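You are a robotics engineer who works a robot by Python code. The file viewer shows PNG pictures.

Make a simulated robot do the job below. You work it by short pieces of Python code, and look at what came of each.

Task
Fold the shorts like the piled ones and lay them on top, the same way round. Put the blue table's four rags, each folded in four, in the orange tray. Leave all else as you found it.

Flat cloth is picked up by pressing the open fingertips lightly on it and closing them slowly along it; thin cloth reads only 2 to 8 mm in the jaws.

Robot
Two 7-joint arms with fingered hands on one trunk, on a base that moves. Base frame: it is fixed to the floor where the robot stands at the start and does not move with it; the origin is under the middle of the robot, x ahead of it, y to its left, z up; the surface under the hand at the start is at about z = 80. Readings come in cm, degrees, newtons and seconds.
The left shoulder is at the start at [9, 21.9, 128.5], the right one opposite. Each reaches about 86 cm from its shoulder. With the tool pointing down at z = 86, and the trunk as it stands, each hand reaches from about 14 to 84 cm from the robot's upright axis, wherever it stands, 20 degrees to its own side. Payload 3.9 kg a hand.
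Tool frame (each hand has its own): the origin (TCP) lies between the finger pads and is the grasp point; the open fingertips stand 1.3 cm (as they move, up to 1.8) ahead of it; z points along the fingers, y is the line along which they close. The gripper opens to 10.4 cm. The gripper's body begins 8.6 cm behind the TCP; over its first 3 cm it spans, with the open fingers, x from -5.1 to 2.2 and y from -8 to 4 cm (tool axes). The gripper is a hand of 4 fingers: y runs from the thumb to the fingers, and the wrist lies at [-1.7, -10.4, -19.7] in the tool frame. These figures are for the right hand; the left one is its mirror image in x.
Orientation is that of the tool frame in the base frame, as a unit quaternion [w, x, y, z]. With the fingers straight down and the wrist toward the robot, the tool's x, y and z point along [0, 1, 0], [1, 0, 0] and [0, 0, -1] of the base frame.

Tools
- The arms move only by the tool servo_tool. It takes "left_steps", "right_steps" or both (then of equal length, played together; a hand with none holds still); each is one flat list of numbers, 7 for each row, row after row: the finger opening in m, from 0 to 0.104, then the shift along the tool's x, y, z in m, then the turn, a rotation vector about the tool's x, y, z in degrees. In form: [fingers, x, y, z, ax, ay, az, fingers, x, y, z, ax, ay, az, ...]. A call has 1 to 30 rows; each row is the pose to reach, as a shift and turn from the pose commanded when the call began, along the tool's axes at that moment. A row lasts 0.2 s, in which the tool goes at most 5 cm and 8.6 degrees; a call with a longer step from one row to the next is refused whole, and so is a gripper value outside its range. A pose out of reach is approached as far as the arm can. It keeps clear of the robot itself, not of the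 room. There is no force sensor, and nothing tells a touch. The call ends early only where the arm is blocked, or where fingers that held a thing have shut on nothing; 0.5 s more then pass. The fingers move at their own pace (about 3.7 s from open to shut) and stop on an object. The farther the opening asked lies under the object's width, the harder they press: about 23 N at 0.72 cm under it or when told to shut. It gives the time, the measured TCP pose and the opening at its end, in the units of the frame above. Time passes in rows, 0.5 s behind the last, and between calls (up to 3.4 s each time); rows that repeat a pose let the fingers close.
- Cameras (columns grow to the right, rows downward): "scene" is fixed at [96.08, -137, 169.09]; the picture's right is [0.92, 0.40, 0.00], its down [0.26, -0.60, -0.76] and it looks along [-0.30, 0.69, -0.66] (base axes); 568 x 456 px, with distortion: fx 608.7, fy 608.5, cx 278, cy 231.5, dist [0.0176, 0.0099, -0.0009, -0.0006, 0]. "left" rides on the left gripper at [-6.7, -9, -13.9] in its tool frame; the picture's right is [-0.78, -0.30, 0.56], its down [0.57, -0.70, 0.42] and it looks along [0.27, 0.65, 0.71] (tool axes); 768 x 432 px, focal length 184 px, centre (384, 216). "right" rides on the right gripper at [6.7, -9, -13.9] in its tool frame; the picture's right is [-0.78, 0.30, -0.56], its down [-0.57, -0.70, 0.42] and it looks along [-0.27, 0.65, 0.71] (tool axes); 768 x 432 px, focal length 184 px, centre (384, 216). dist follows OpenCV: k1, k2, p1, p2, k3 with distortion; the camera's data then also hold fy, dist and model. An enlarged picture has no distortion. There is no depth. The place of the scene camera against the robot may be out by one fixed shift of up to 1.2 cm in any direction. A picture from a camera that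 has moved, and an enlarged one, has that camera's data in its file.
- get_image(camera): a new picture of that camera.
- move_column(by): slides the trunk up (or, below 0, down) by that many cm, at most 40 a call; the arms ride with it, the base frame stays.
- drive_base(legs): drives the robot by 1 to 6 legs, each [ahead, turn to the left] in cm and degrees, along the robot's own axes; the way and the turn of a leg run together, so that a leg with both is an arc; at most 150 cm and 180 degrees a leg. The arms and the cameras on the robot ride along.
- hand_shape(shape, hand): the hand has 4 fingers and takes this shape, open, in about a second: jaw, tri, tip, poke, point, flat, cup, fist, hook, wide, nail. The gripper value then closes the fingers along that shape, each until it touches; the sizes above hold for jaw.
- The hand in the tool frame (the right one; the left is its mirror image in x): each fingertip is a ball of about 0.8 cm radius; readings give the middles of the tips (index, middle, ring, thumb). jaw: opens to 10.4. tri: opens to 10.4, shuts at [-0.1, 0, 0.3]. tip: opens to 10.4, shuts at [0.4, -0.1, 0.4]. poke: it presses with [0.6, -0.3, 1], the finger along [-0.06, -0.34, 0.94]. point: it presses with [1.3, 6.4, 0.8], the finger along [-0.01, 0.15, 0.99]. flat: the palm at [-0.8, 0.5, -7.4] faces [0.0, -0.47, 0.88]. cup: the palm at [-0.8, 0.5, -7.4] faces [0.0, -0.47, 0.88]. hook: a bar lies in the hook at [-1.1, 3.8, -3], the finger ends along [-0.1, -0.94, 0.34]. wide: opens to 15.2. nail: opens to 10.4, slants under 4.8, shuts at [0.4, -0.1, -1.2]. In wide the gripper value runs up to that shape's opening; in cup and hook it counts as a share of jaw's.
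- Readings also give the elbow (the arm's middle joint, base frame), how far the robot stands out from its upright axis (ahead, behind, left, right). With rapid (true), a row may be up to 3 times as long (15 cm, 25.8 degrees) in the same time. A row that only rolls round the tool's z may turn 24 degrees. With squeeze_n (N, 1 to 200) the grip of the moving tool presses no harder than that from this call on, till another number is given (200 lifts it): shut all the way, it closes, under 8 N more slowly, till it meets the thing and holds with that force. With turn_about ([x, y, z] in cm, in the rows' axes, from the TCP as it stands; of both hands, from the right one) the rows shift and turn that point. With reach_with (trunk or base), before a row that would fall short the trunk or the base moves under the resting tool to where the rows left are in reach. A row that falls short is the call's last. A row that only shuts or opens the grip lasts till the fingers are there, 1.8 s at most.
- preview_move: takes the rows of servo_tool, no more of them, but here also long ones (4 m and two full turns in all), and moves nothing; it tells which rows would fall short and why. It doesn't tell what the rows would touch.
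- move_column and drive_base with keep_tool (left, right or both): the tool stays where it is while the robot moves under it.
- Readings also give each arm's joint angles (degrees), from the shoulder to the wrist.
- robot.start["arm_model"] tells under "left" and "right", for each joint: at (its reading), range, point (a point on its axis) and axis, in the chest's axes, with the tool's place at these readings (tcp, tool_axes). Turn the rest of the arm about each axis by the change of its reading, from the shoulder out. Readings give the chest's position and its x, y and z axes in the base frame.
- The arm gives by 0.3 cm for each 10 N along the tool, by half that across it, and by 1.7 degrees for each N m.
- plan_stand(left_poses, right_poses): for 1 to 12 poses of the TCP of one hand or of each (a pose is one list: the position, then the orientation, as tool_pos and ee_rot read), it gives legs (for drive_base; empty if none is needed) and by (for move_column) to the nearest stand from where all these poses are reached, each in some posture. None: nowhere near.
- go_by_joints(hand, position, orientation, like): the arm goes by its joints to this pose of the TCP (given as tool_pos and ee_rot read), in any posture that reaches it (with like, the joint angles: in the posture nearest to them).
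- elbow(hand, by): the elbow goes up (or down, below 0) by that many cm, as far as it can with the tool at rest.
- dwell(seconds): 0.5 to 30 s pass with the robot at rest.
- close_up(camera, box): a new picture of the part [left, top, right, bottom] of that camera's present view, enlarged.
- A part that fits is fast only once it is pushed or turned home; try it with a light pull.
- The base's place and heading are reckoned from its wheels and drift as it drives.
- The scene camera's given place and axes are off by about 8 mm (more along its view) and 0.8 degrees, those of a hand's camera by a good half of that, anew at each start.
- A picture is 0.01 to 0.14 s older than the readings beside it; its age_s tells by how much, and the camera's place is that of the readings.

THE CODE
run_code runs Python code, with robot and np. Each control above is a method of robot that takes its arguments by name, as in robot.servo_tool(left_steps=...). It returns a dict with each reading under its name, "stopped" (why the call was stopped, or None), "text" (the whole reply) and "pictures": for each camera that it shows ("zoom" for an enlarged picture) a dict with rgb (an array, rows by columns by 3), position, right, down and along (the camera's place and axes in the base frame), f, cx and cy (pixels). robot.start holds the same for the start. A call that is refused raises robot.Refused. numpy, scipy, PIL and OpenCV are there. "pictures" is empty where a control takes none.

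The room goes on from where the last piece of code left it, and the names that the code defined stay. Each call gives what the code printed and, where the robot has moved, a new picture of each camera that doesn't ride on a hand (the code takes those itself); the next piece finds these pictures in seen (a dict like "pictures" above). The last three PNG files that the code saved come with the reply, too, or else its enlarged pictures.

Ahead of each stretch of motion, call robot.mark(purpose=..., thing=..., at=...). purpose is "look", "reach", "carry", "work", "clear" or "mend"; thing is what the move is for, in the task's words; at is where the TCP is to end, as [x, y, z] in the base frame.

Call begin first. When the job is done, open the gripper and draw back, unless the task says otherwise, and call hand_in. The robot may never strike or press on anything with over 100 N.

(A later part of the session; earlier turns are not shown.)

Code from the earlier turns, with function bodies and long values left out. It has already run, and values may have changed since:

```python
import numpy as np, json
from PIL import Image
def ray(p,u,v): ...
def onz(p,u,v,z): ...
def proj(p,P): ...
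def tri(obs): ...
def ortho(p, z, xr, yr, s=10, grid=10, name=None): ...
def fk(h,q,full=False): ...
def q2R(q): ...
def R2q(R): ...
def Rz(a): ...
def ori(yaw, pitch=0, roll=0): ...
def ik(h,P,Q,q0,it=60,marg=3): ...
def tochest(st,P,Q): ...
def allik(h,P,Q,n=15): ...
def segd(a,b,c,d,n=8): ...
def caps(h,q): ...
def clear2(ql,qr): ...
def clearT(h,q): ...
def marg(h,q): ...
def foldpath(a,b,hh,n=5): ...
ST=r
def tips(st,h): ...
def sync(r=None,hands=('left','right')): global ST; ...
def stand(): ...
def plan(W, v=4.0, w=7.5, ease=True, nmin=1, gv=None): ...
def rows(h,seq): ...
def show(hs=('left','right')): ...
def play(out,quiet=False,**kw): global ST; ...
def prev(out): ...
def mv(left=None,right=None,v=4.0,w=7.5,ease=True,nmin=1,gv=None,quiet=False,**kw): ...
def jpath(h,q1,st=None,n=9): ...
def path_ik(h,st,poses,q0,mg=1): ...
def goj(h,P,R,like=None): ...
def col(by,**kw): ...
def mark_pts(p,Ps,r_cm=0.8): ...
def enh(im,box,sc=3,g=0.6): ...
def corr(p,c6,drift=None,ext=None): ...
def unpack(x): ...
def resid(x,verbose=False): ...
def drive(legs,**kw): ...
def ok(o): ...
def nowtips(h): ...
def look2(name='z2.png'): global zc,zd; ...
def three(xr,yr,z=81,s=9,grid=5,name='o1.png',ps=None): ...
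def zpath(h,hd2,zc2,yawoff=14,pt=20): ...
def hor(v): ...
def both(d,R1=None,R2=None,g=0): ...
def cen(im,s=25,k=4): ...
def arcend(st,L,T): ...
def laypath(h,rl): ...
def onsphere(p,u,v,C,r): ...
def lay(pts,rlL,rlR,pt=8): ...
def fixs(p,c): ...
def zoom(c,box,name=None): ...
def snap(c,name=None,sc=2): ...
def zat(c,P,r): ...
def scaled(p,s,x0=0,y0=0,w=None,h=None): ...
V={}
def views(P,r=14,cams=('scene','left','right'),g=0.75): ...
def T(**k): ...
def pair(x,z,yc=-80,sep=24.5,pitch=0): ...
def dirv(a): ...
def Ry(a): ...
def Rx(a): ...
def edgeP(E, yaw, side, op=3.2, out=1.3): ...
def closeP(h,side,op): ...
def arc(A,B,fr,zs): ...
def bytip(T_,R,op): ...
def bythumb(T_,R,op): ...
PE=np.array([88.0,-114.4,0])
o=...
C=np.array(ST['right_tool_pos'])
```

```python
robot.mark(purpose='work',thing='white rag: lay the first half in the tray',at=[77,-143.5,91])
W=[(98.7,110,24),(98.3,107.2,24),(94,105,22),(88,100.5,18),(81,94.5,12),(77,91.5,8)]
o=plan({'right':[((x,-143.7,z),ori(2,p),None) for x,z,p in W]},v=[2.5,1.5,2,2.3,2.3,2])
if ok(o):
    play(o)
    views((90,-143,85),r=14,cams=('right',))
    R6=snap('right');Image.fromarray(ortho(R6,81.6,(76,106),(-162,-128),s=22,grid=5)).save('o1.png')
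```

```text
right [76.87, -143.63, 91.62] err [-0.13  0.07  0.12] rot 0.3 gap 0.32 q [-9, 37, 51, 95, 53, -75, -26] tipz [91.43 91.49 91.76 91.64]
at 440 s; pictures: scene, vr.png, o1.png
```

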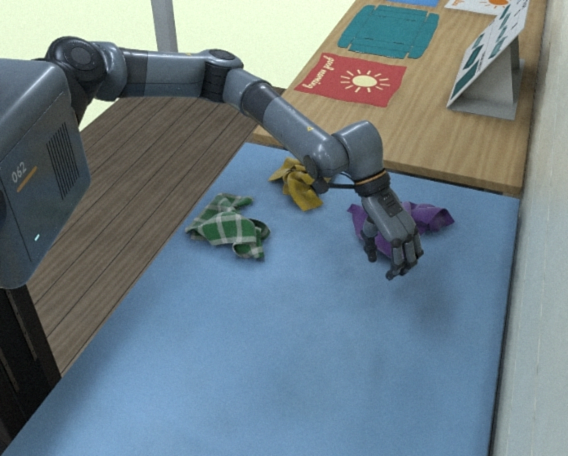

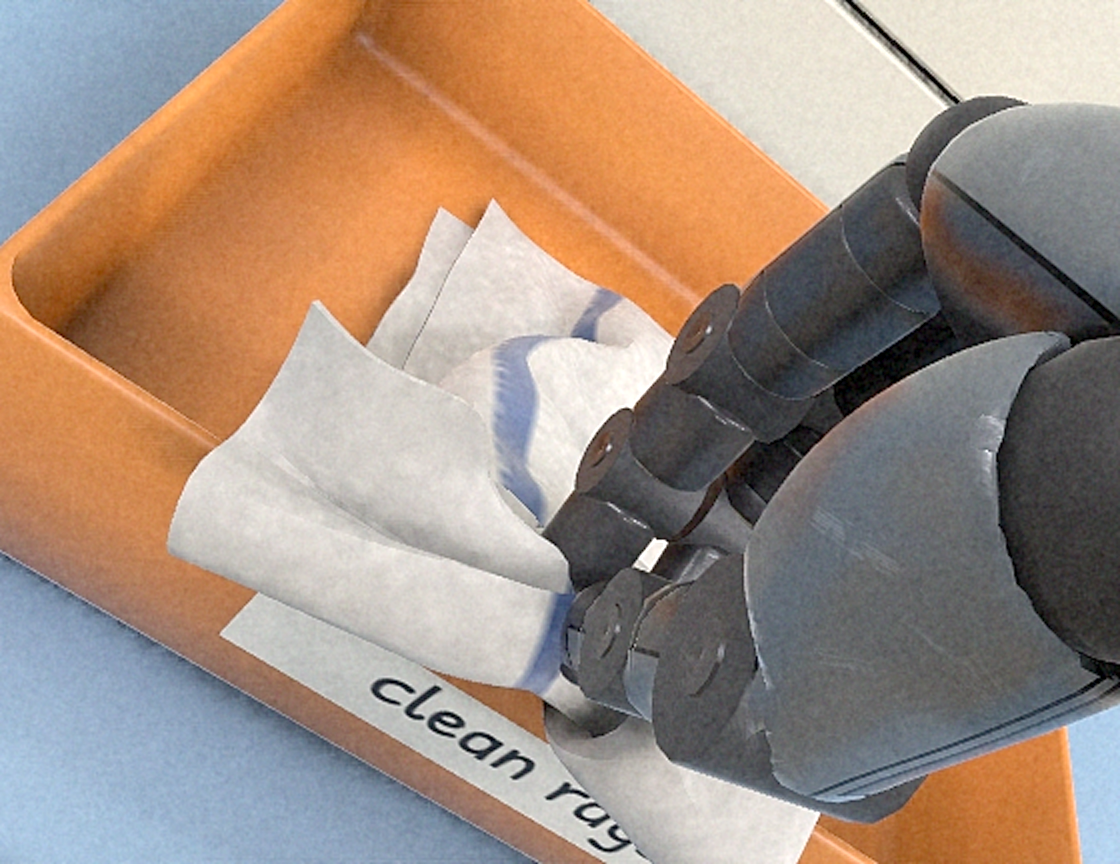

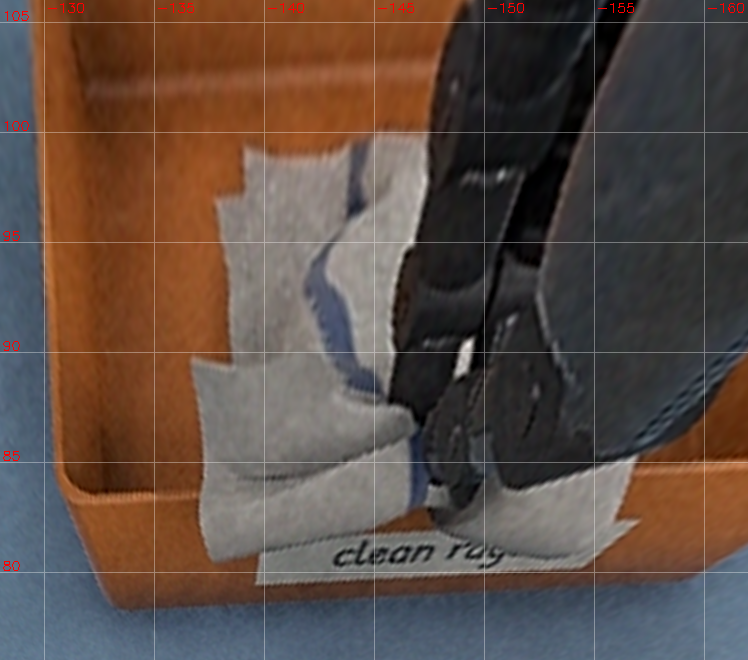

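```python
o=plan({'right':[((74.5,-143.7,88.8),ori(2,14),None)]},v=1.2)
if ok(o):
    play(o)
    views((90,-143,85),r=14,cams=('right',))
    R6=snap('right');Image.fromarray(ortho(R6,81.6,(76,106),(-162,-128),s=22,grid=5)).save('o1.png')
```

```text
right [74.34, -143.69, 88.92] err [-0.16  0.01  0.12] rot 0.2 gap 0.32 q [-13, 30, 55, 98, 57, -70, -32] tipz [88.85 88.9  89.11 88.93]
at 442 s; pictures: scene, vr.png, o1.png
```

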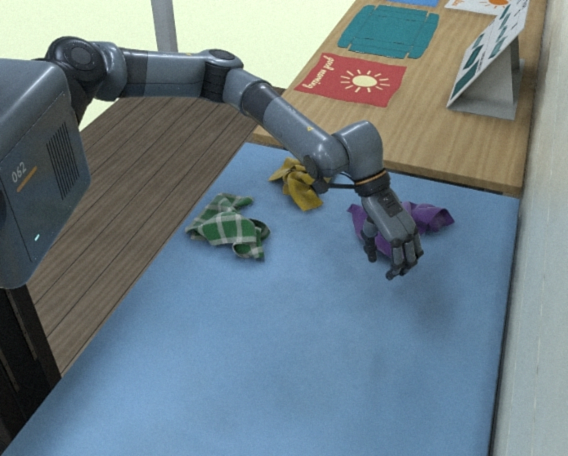

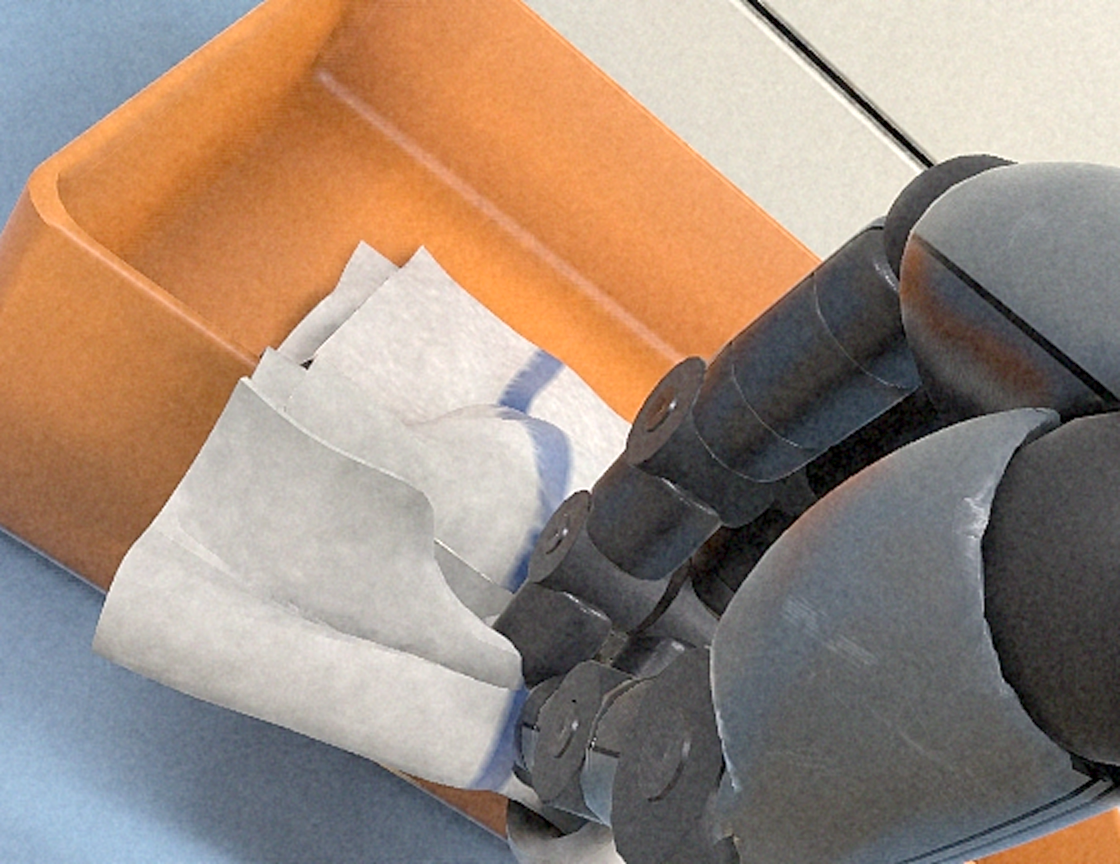

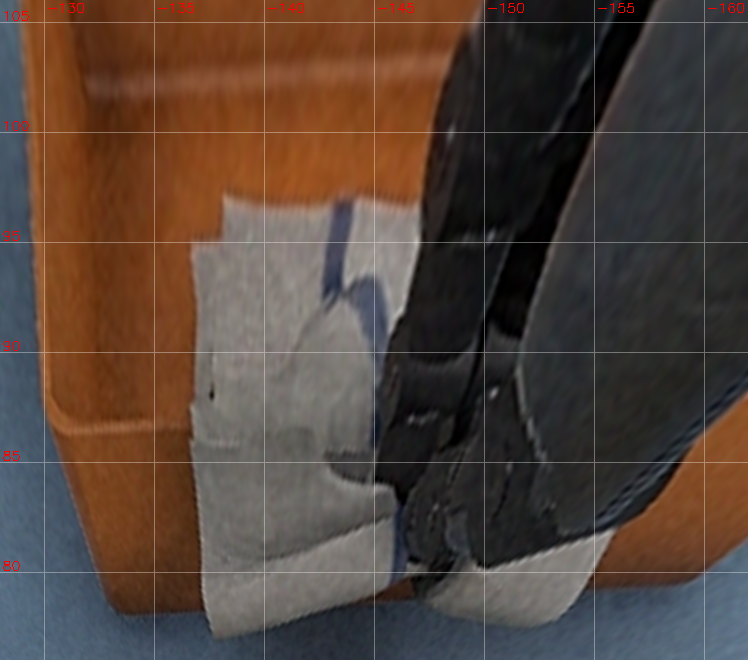

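```python
robot.mark(purpose='work',thing='white rag: second fold in the tray',at=[89.7,-143.9,84.3])
W=[(77,91,12),(82,91,6),(86.5,88,2),(89.7,84.6,0)]
o=plan({'right':[((x,-144,z),ori(2,p),None) for x,z,p in W]},v=1.6)
if ok(o):
    play(o)
    views((90,-143,83),r=12,cams=('right',))
    R6=snap('right');Image.fromarray(ortho(R6,81.8,(76,106),(-162,-128),s=22,grid=5)).save('o1.png')
```

```text
right [89.59, -143.97, 84.71] err [-0.11  0.03  0.11] rot 0.4 gap 0.32 q [19, 51, 29, 50, 49, -63, -32] tipz [84.35 84.43 84.78 84.74]
at 445 s; pictures: scene, vr.png, o1.png
```

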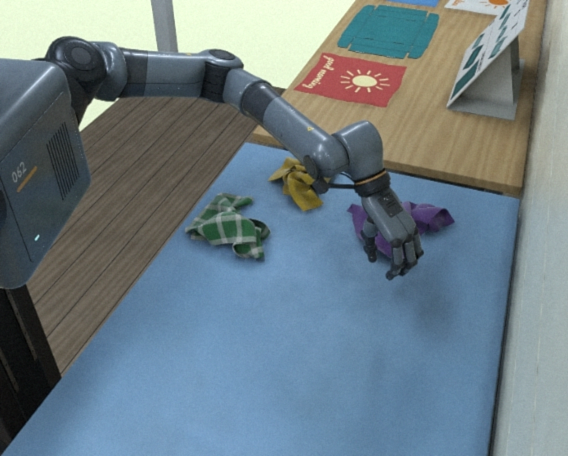

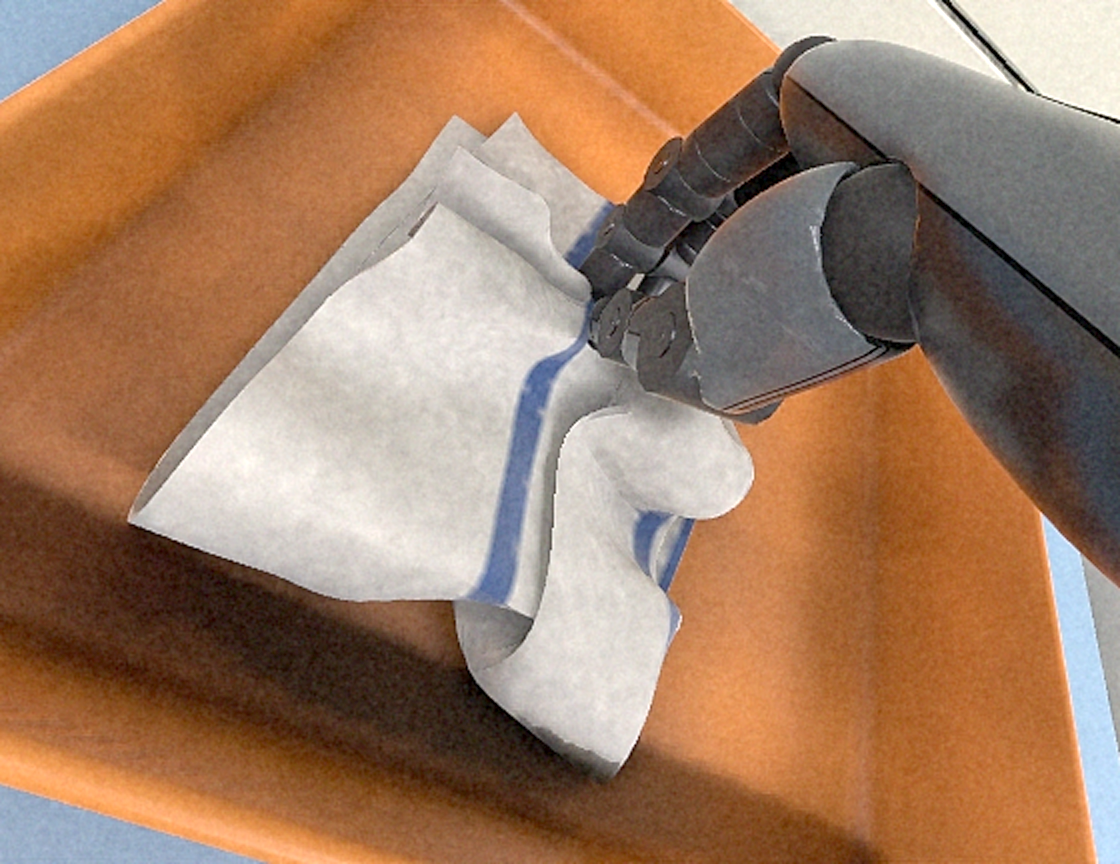

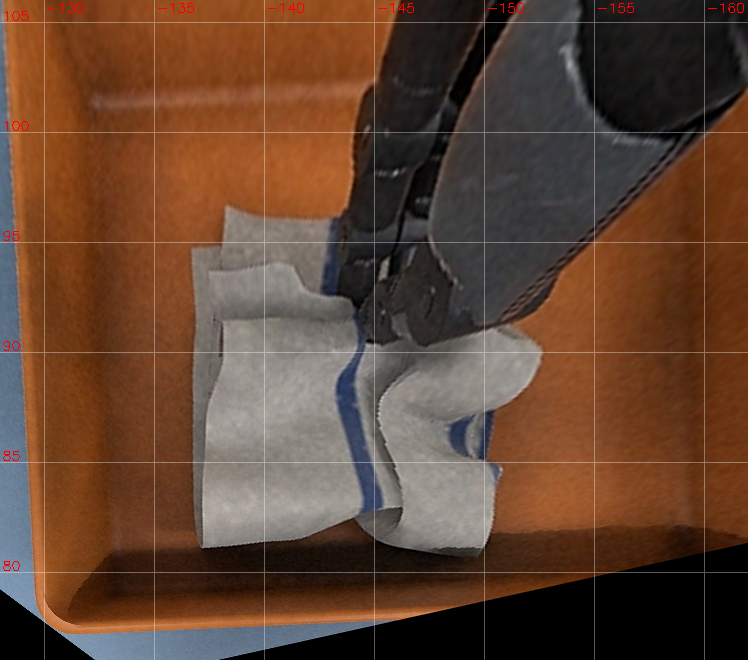

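```python
robot.mark(purpose='clear',thing='white rag',at=[86,-141,95])
o=plan({'right':[((90,-144,83.6),ori(2,-1),0.8),((92.6,-144,83.25),ori(2,-2),5.5),((93,-144,88),ori(2,3),5.5),((86,-140,94.5),ori(4,2),5)]},v=[0.5,0.5,2,3],gv=0.55)
if ok(o):
    play(o)
    views((89,-143,83),r=12,cams=('right',))
    R6=snap('right');Image.fromarray(ortho(R6,82,(76,106),(-162,-128),s=22,grid=5)).save('o1.png')
```

```text
right [85.93, -139.85, 94.56] err [-0.07  0.15  0.06] rot 0.3 gap 5.08 q [-28, 103, 3, 82, 114, -30, -10] tipz [94.3  94.28 94.63 94.15]
at 450 s; pictures: scene, vr.png, o1.png
```

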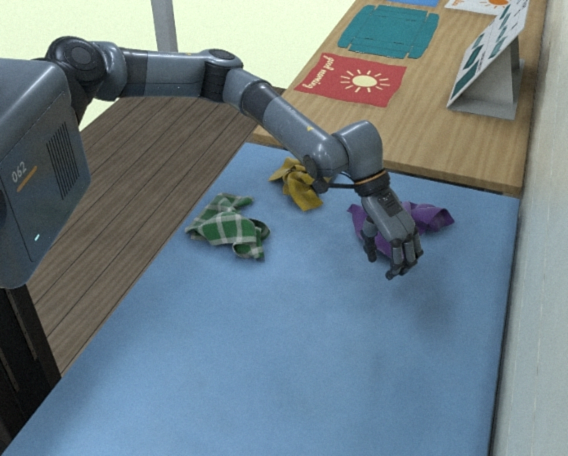

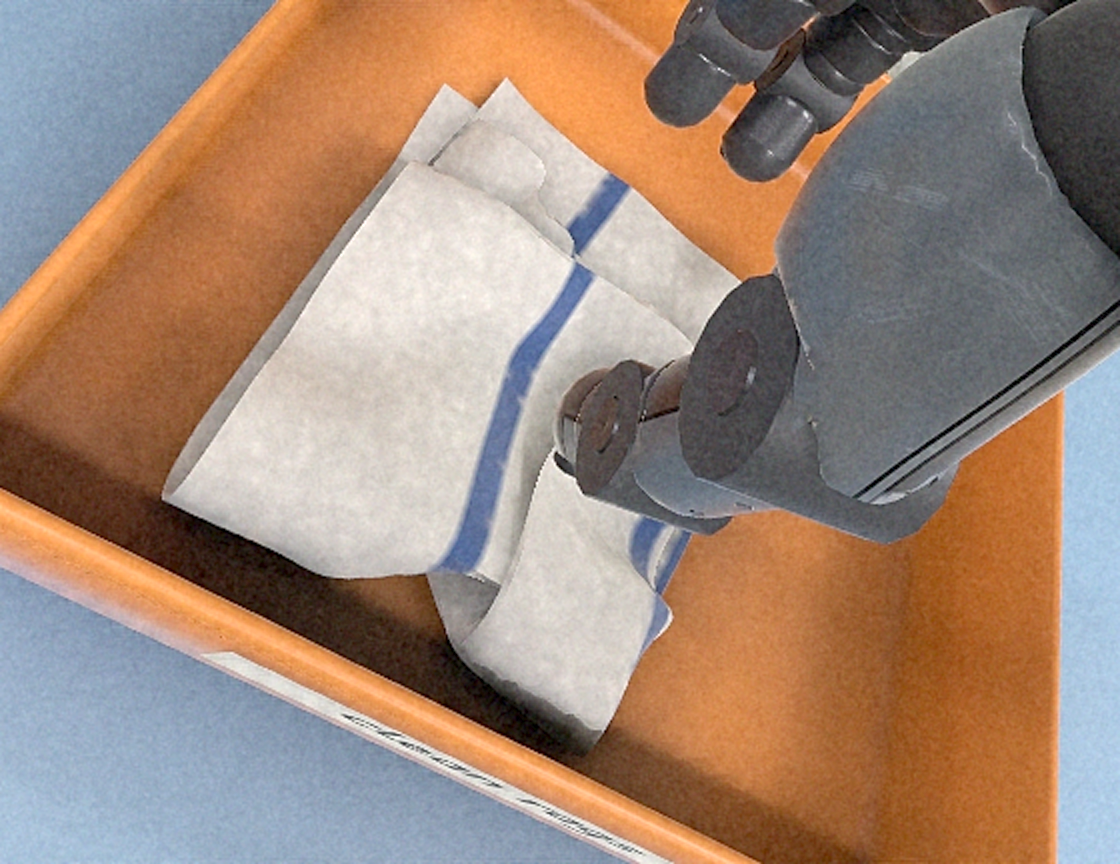

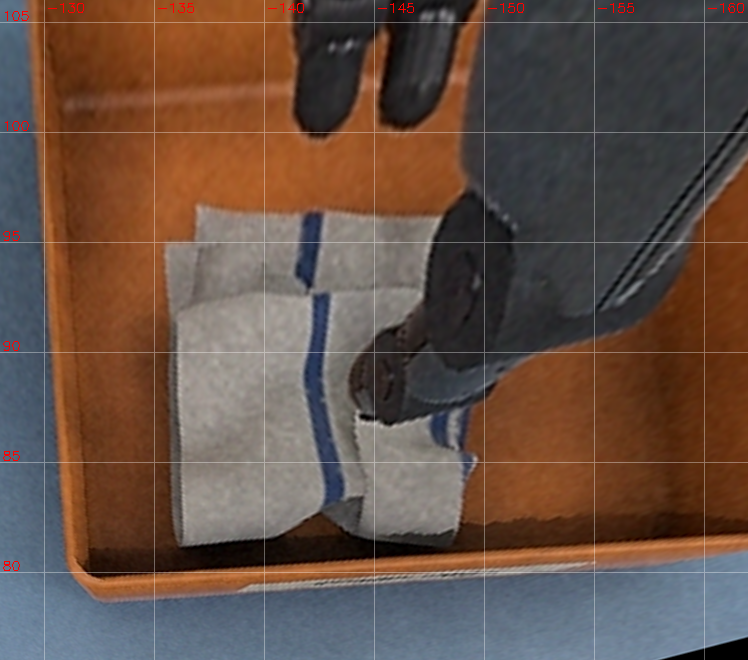

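```python
robot.mark(purpose='look',thing='white rag in the tray',at=[85,-149,95])
o=plan({'right':[((85,-149,95),ori(-20,2),4)]},v=3)
if ok(o):
    play(o)
    views((89,-143,83),r=11,cams=('right',))
    R6=snap('right');Image.fromarray(ortho(R6,82,(76,106),(-162,-128),s=22,grid=5)).save('o1.png')
    print(ST['right_elbow'] if 'right_elbow' in ST else [k for k in ST if 'elbow' in k])
```

```text
right [84.84, -149.05, 95.04] err [-0.16 -0.05  0.04] rot 0.5 gap 3.96 q [-21, 104, -10, 74, 100, -28, 20] tipz [94.83 94.79 95.   94.67]
[43.79, -132.51, 126.09]
at 451 s; pictures: scene, vr.png, o1.png
```

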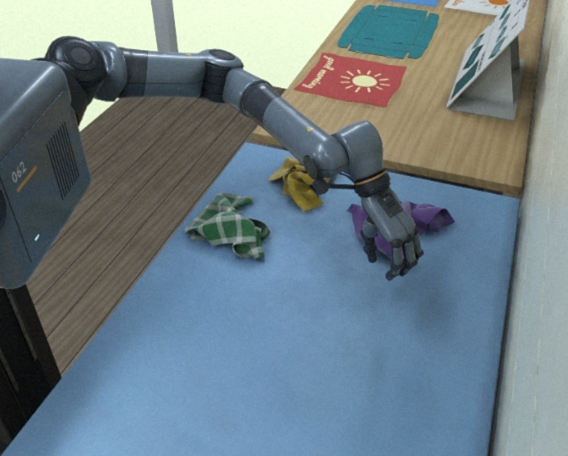

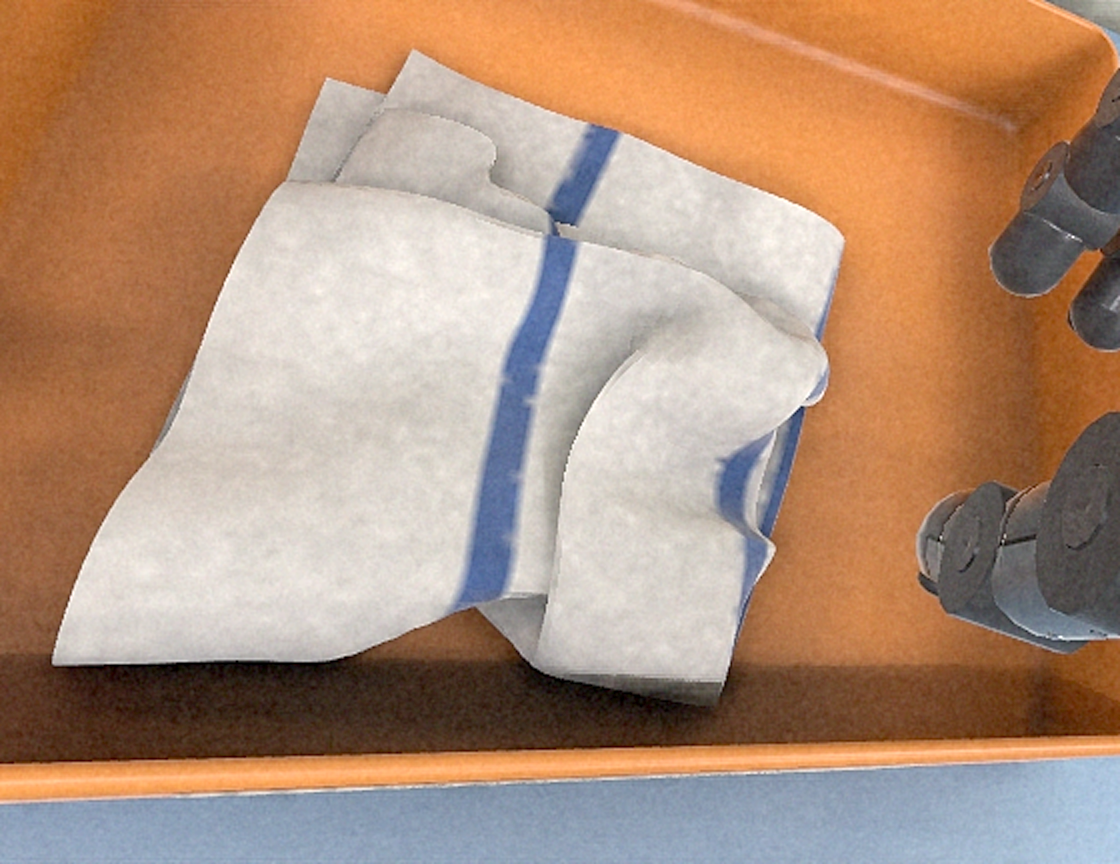

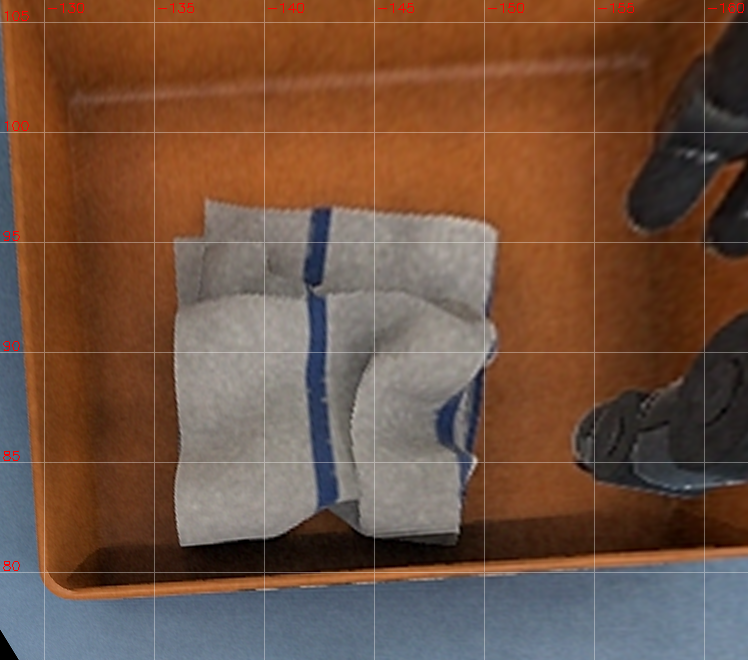

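```python
S6=snap('scene','s.png'); L6=snap('left','l.png'); R6=snap('right','r.png')
```

```text
at 451 s; pictures: s.png, l.png, r.png
```

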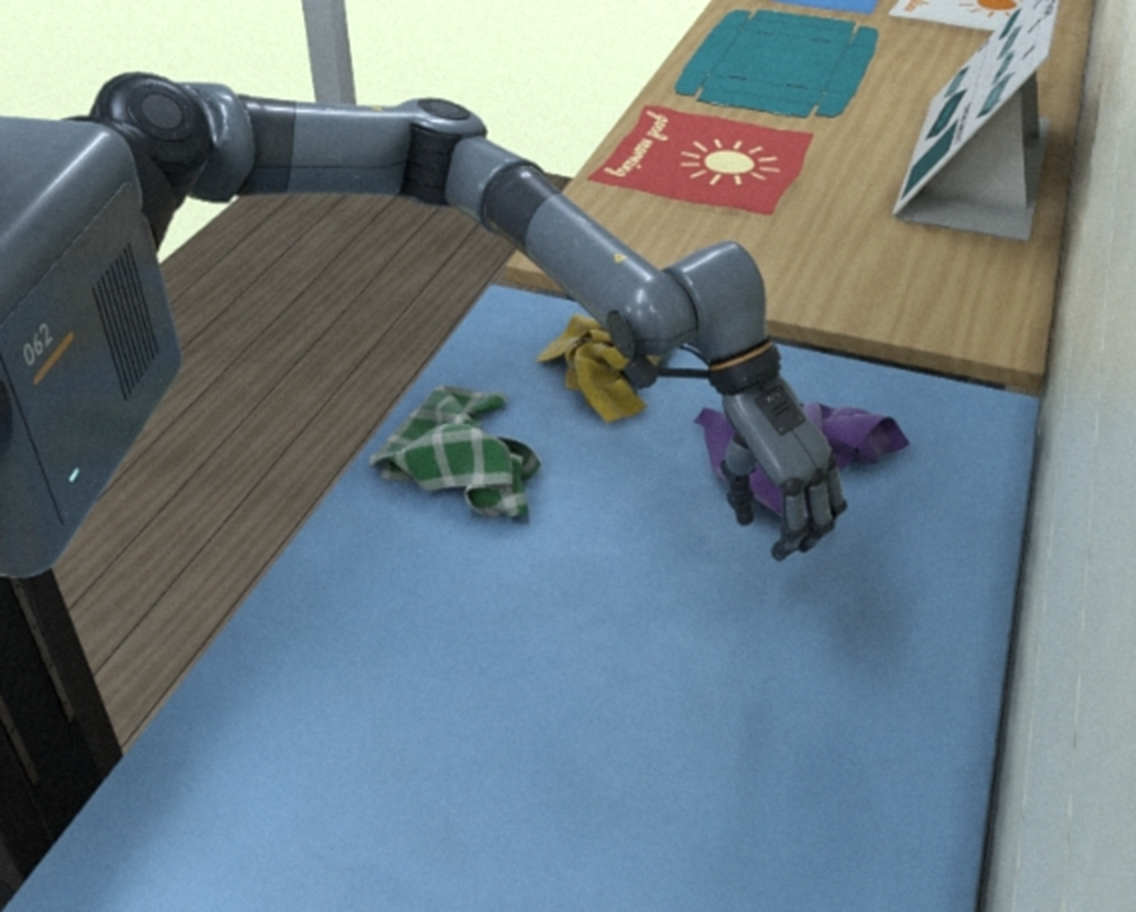

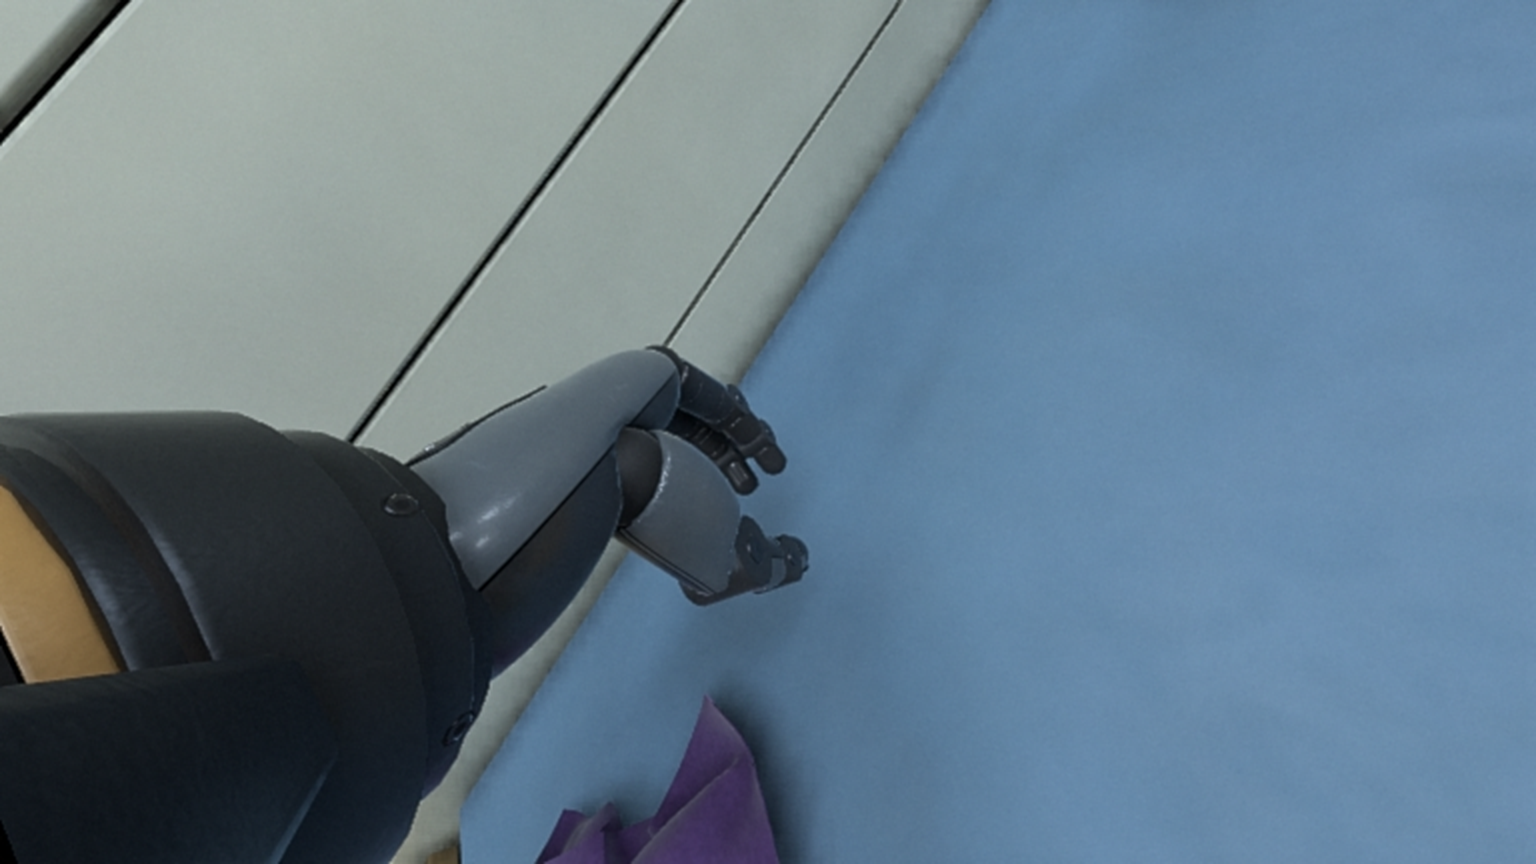

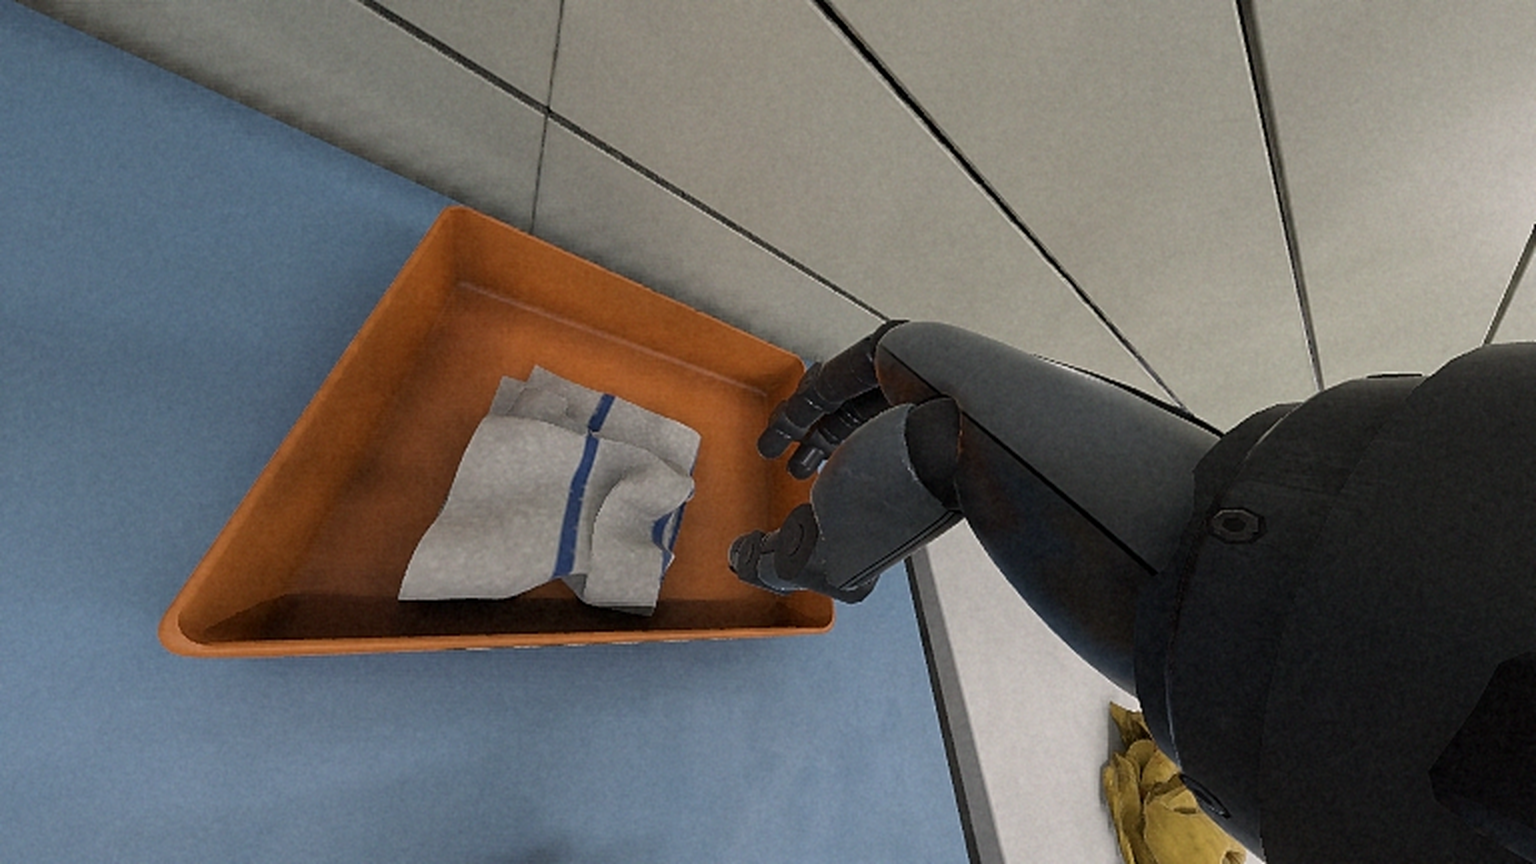

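```python
zc=zoom('right',[180,165,380,325]); 
a=zc['rgb'].astype(float); a=(a/np.percentile(a,99.7)).clip(0,1)**0.75*255
Image.fromarray(a.astype(np.uint8)).save('z1.png')
Image.fromarray(ortho(zc,82.3,(76,104),(-160,-130),s=25,grid=5)).save('o1.png')
zs=zoom('scene',[330,170,470,280]); Image.fromarray(zs['rgb']).resize((zs['rgb'].shape[1]*2,zs['rgb'].shape[0]*2),Image.BICUBIC).save('z2.png')
print(zc['rgb'].shape,zs['rgb'].shape)
```

```text
(432, 768, 3) (453, 568, 3)
at 451 s; pictures: z1.png, o1.png, z2.png
```

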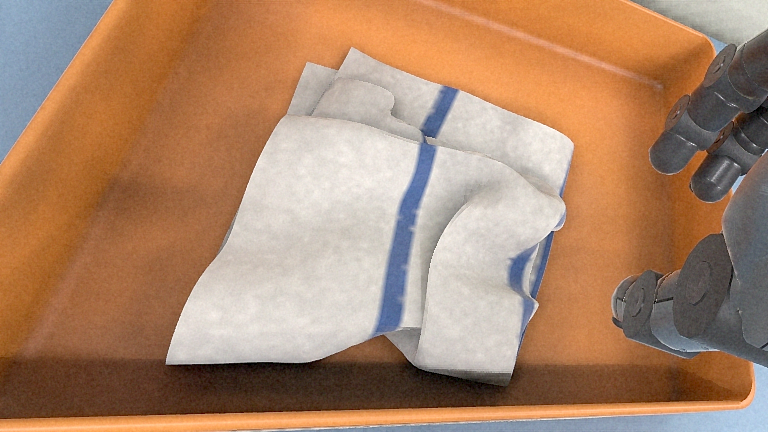

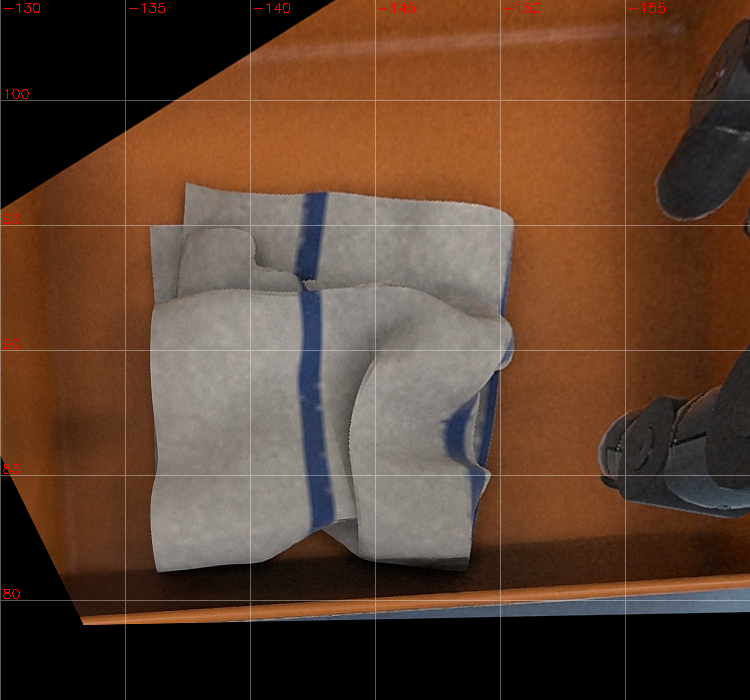

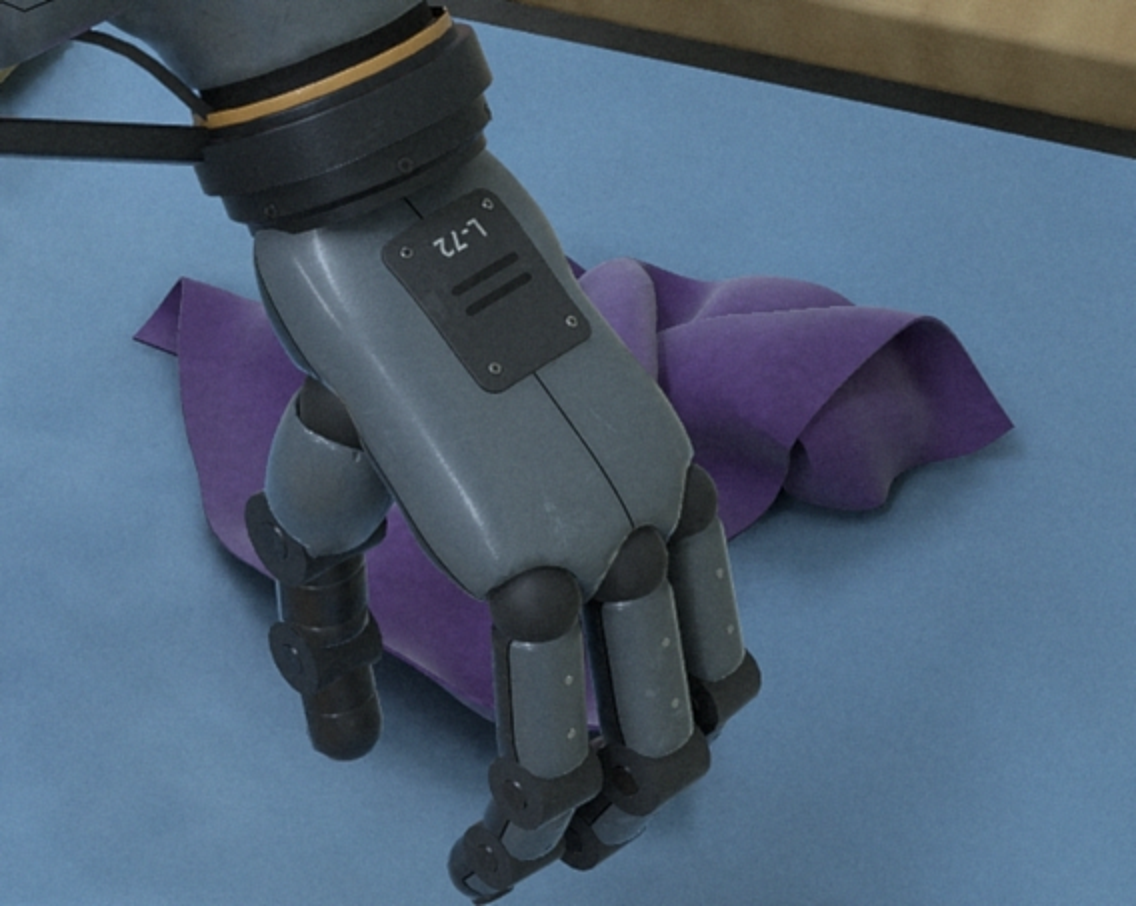

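```python
zl=zoom('left',[250,320,430,432]); a=zl['rgb'].astype(float); a=(a/np.percentile(a,99.7)).clip(0,1)**0.7*255
Image.fromarray(a.astype(np.uint8)).save('z1.png')
three((62,96),(-48,-14),z=82.2,s=14,ps=[zs,zl])
st=stand(); print(st)
ql=np.array(ST['left_joint angles']); qr=np.array(ST['right_joint angles'])
for P,R in [((84,-41,89),ori(-95,0)),((84,-41,82),ori(-95,0)),((72,-66,125),ori(-30,30)),((72,-66,125),ori(0,30))]:
    print(P,ik('left',*tochest(st,np.array(P,float),R),ql))
for P in [(72,-68,97),(72,-68,125),(68,-68,97),(72,-75,97)]: print(P,proj(S6,np.array(P,float)))
```

```text
(22.2, -85.91, np.float64(15.741558806831856), 120.56)
(84, -41, 89) (array([  73.77619886,   27.43673517,  -40.94389603,   17.37936738,
         91.25968698,  -96.51691848, -109.69265391]), np.float64(5.166847009616931))
(84, -41, 82) (array([  68.90685869,   25.15794694,  -42.78099088,   16.62457544,
         91.50669119,  -91.05284375, -113.01245494]), np.float64(6.672458191457563))
(72, -66, 125) (array([ 56.73527077,  76.50648666, -28.57207266, 132.98935688,
        75.01258722, -47.88230154,  32.80330678]), np.float64(0.003704885096620906))
(72, -66, 125) (array([ 66.63101447,  66.53438987, -40.37232442, 138.72534762,
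        42.58695612, -79.35824832,  68.95246518]), np.float64(0.005495697240921062))
(72, -68, 97) [308.33066221 275.74758146]
(72, -68, 125) [314.43412892 131.77947495]
(68, -68, 97) [286.52207884 269.20783223]
(72, -75, 97) [292.4493654  303.80137196]
at 451 s; pictures: z1.png, o1.png
```

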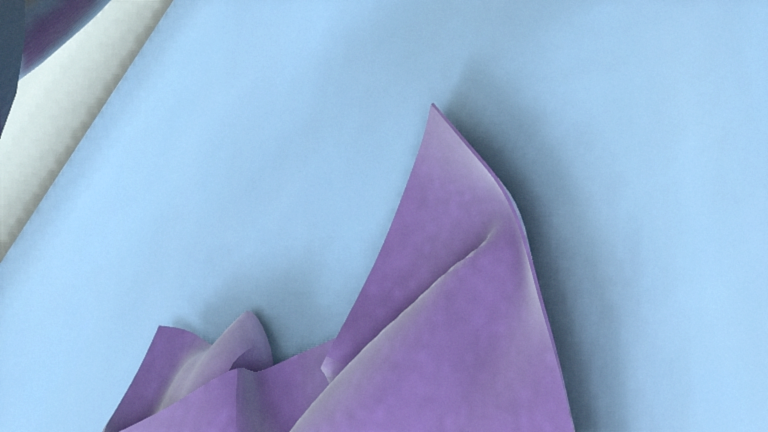

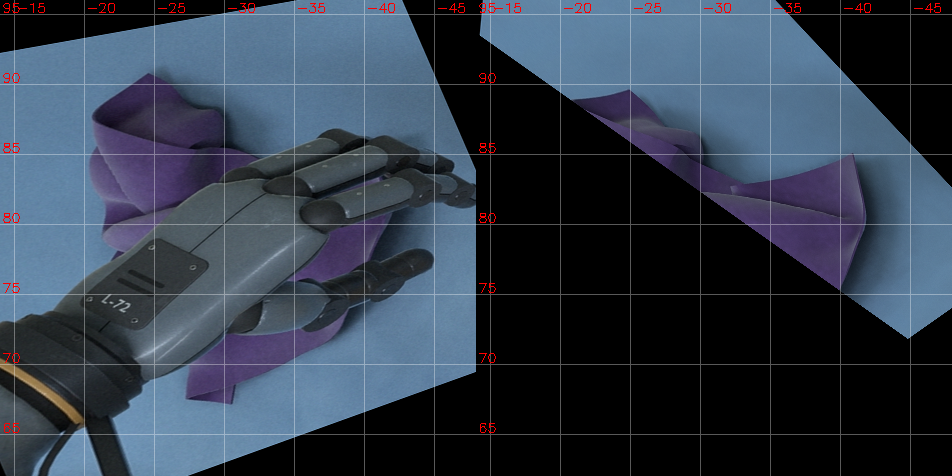

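```python
print(ST['text'][:1500])
for yaw in (-50,-60,-70,-80,-90):
  for pitch,roll in ((0,0),(15,0),(10,10),(10,20),(0,25),(20,10)):
    r=[]
    for dz in (0,-10):
        st2=(st[0],st[1],st[2],st[3]+dz)
        q,e=ik('left',*tochest(st2,np.array((83,-40,81.5)),ori(yaw,pitch,roll)),ql); r.append((round(e,1),int(q[3])))
    print(yaw,pitch,roll,r,q.round())
import os; print(sorted(os.listdir('.'))[:80])
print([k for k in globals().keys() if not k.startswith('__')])
```

```text
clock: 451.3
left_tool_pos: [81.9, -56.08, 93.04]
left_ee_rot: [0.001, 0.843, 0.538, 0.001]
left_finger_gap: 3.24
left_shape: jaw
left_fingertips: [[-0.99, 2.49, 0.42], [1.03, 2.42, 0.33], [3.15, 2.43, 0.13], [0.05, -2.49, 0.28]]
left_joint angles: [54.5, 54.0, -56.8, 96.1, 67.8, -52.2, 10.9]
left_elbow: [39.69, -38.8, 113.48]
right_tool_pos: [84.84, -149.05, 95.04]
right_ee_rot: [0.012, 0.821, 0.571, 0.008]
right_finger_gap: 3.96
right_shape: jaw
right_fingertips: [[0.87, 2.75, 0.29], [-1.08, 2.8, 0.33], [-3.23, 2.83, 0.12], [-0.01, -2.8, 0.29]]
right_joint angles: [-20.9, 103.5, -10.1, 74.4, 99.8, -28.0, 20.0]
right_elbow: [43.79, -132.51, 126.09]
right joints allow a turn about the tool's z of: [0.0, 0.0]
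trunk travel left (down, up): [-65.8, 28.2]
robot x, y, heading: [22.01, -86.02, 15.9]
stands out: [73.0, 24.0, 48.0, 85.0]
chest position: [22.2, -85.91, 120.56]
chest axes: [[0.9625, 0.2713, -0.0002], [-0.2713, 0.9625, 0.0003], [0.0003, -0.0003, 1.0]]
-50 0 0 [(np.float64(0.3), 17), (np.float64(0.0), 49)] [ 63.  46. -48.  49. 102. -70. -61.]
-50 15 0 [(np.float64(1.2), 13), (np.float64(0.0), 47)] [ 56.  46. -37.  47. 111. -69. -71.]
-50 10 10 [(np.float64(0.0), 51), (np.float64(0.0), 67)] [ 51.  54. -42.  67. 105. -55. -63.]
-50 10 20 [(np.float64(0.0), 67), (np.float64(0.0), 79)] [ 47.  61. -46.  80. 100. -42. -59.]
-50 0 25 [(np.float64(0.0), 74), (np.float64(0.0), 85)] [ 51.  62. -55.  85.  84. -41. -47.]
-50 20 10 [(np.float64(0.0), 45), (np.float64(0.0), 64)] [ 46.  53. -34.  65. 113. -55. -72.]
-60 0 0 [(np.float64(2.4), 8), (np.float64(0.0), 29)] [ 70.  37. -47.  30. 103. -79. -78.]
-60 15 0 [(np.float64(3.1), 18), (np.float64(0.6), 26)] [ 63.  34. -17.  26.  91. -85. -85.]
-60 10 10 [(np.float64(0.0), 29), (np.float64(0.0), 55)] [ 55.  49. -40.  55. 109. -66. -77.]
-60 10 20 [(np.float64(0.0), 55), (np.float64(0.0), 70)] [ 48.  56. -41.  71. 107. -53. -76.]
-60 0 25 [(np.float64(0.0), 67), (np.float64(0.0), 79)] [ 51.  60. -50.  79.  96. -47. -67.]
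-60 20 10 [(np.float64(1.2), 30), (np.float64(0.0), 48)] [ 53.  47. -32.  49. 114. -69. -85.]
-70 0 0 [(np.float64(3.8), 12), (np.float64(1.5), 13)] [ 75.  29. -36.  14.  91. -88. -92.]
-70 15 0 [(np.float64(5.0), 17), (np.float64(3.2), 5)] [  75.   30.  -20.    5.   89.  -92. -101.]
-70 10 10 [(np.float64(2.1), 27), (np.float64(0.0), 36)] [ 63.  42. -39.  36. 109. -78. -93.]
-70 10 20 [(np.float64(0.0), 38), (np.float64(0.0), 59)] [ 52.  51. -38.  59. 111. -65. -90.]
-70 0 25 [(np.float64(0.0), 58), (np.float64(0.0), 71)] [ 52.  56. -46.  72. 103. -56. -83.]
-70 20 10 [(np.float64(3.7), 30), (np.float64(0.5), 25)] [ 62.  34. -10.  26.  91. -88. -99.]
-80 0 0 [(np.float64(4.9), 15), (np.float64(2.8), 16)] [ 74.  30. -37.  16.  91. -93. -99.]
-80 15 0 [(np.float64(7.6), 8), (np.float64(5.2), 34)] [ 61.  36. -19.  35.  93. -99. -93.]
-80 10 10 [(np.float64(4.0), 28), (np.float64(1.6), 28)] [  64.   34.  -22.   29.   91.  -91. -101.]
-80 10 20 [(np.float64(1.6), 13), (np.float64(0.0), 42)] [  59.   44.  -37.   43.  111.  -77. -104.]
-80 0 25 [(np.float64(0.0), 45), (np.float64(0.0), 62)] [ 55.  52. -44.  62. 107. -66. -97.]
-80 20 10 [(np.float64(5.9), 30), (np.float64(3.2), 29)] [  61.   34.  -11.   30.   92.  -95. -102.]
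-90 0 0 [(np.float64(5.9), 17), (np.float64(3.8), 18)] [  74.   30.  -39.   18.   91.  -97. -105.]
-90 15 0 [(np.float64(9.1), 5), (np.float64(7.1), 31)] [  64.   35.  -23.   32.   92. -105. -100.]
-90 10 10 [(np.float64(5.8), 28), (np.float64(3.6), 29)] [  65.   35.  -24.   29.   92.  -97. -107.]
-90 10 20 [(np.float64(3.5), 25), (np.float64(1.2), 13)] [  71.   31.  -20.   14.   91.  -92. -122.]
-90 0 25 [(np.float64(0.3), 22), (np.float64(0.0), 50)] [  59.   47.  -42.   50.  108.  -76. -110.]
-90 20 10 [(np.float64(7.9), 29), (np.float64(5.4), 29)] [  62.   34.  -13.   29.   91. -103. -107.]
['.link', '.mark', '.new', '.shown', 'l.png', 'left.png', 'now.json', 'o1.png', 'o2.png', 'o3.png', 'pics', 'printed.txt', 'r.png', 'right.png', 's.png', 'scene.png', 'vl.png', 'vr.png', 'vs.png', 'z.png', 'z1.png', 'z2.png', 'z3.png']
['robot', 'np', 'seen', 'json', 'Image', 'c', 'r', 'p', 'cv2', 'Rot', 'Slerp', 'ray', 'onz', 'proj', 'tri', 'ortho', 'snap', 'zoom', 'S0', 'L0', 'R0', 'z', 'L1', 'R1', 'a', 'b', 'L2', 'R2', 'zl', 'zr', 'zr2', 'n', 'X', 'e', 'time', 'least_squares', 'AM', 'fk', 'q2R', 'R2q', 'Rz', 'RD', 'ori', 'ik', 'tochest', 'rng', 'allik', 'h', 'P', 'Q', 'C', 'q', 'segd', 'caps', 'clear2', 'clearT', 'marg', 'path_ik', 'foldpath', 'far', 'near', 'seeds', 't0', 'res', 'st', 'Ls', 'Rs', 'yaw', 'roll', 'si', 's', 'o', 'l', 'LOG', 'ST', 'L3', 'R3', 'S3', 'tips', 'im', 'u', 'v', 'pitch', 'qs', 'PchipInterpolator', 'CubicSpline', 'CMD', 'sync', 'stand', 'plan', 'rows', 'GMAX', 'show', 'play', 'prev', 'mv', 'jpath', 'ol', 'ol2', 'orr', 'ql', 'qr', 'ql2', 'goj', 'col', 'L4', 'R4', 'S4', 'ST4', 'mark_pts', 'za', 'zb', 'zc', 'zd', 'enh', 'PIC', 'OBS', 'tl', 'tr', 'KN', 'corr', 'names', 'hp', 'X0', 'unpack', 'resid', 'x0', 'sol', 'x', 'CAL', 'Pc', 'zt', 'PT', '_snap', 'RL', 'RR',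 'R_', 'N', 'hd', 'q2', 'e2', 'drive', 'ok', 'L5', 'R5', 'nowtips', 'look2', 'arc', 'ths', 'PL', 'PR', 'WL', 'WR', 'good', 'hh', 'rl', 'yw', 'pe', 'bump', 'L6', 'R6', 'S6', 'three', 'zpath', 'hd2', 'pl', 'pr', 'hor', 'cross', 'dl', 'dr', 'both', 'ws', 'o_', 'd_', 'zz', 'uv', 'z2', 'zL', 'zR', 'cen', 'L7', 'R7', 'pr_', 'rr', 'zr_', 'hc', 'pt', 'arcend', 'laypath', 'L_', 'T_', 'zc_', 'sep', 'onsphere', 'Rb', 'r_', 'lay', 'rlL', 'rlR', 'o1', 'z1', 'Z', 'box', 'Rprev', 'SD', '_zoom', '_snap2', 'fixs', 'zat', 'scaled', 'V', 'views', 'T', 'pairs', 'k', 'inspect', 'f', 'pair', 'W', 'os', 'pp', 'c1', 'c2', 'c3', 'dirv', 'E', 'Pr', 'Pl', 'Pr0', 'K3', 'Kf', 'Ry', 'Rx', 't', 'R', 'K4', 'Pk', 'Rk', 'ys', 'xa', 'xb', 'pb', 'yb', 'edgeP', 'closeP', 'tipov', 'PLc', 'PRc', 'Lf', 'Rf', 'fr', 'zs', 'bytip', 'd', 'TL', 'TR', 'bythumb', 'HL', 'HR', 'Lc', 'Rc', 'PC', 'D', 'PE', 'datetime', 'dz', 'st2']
at 451 s; pictures: none, as the robot has not moved
```

```python
Rp=ori(-65,0,17)
P,_,_=bythumb((82.4,-38.7,81.2),Rp,3.4); print(P)
P0=P-Rp[:,2]*6.0
o=plan({'left':[(P0,Rp,3.4)]})
if ok(plan({'left':[(P0,Rp,3.4),(P,Rp,3.4)]})):
    robot.mark(purpose='reach',thing='purple rag',at=[float(x) for x in P])
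    play(o)
    views((83,-40,82),r=9,cams=('scene','left'))
```

```text
[ 83.37705203 -41.00283795  81.48689143]
left [81.7, -41.82, 87.32] err [-0.09 -0.08  0.1 ] rot 0.3 gap 3.24 q [51, 53, -48, 70, 100, -57, -74] tipz [86.64 87.31 88.11 87.06]
at 453 s; pictures: scene, vs.png, vl.png
```

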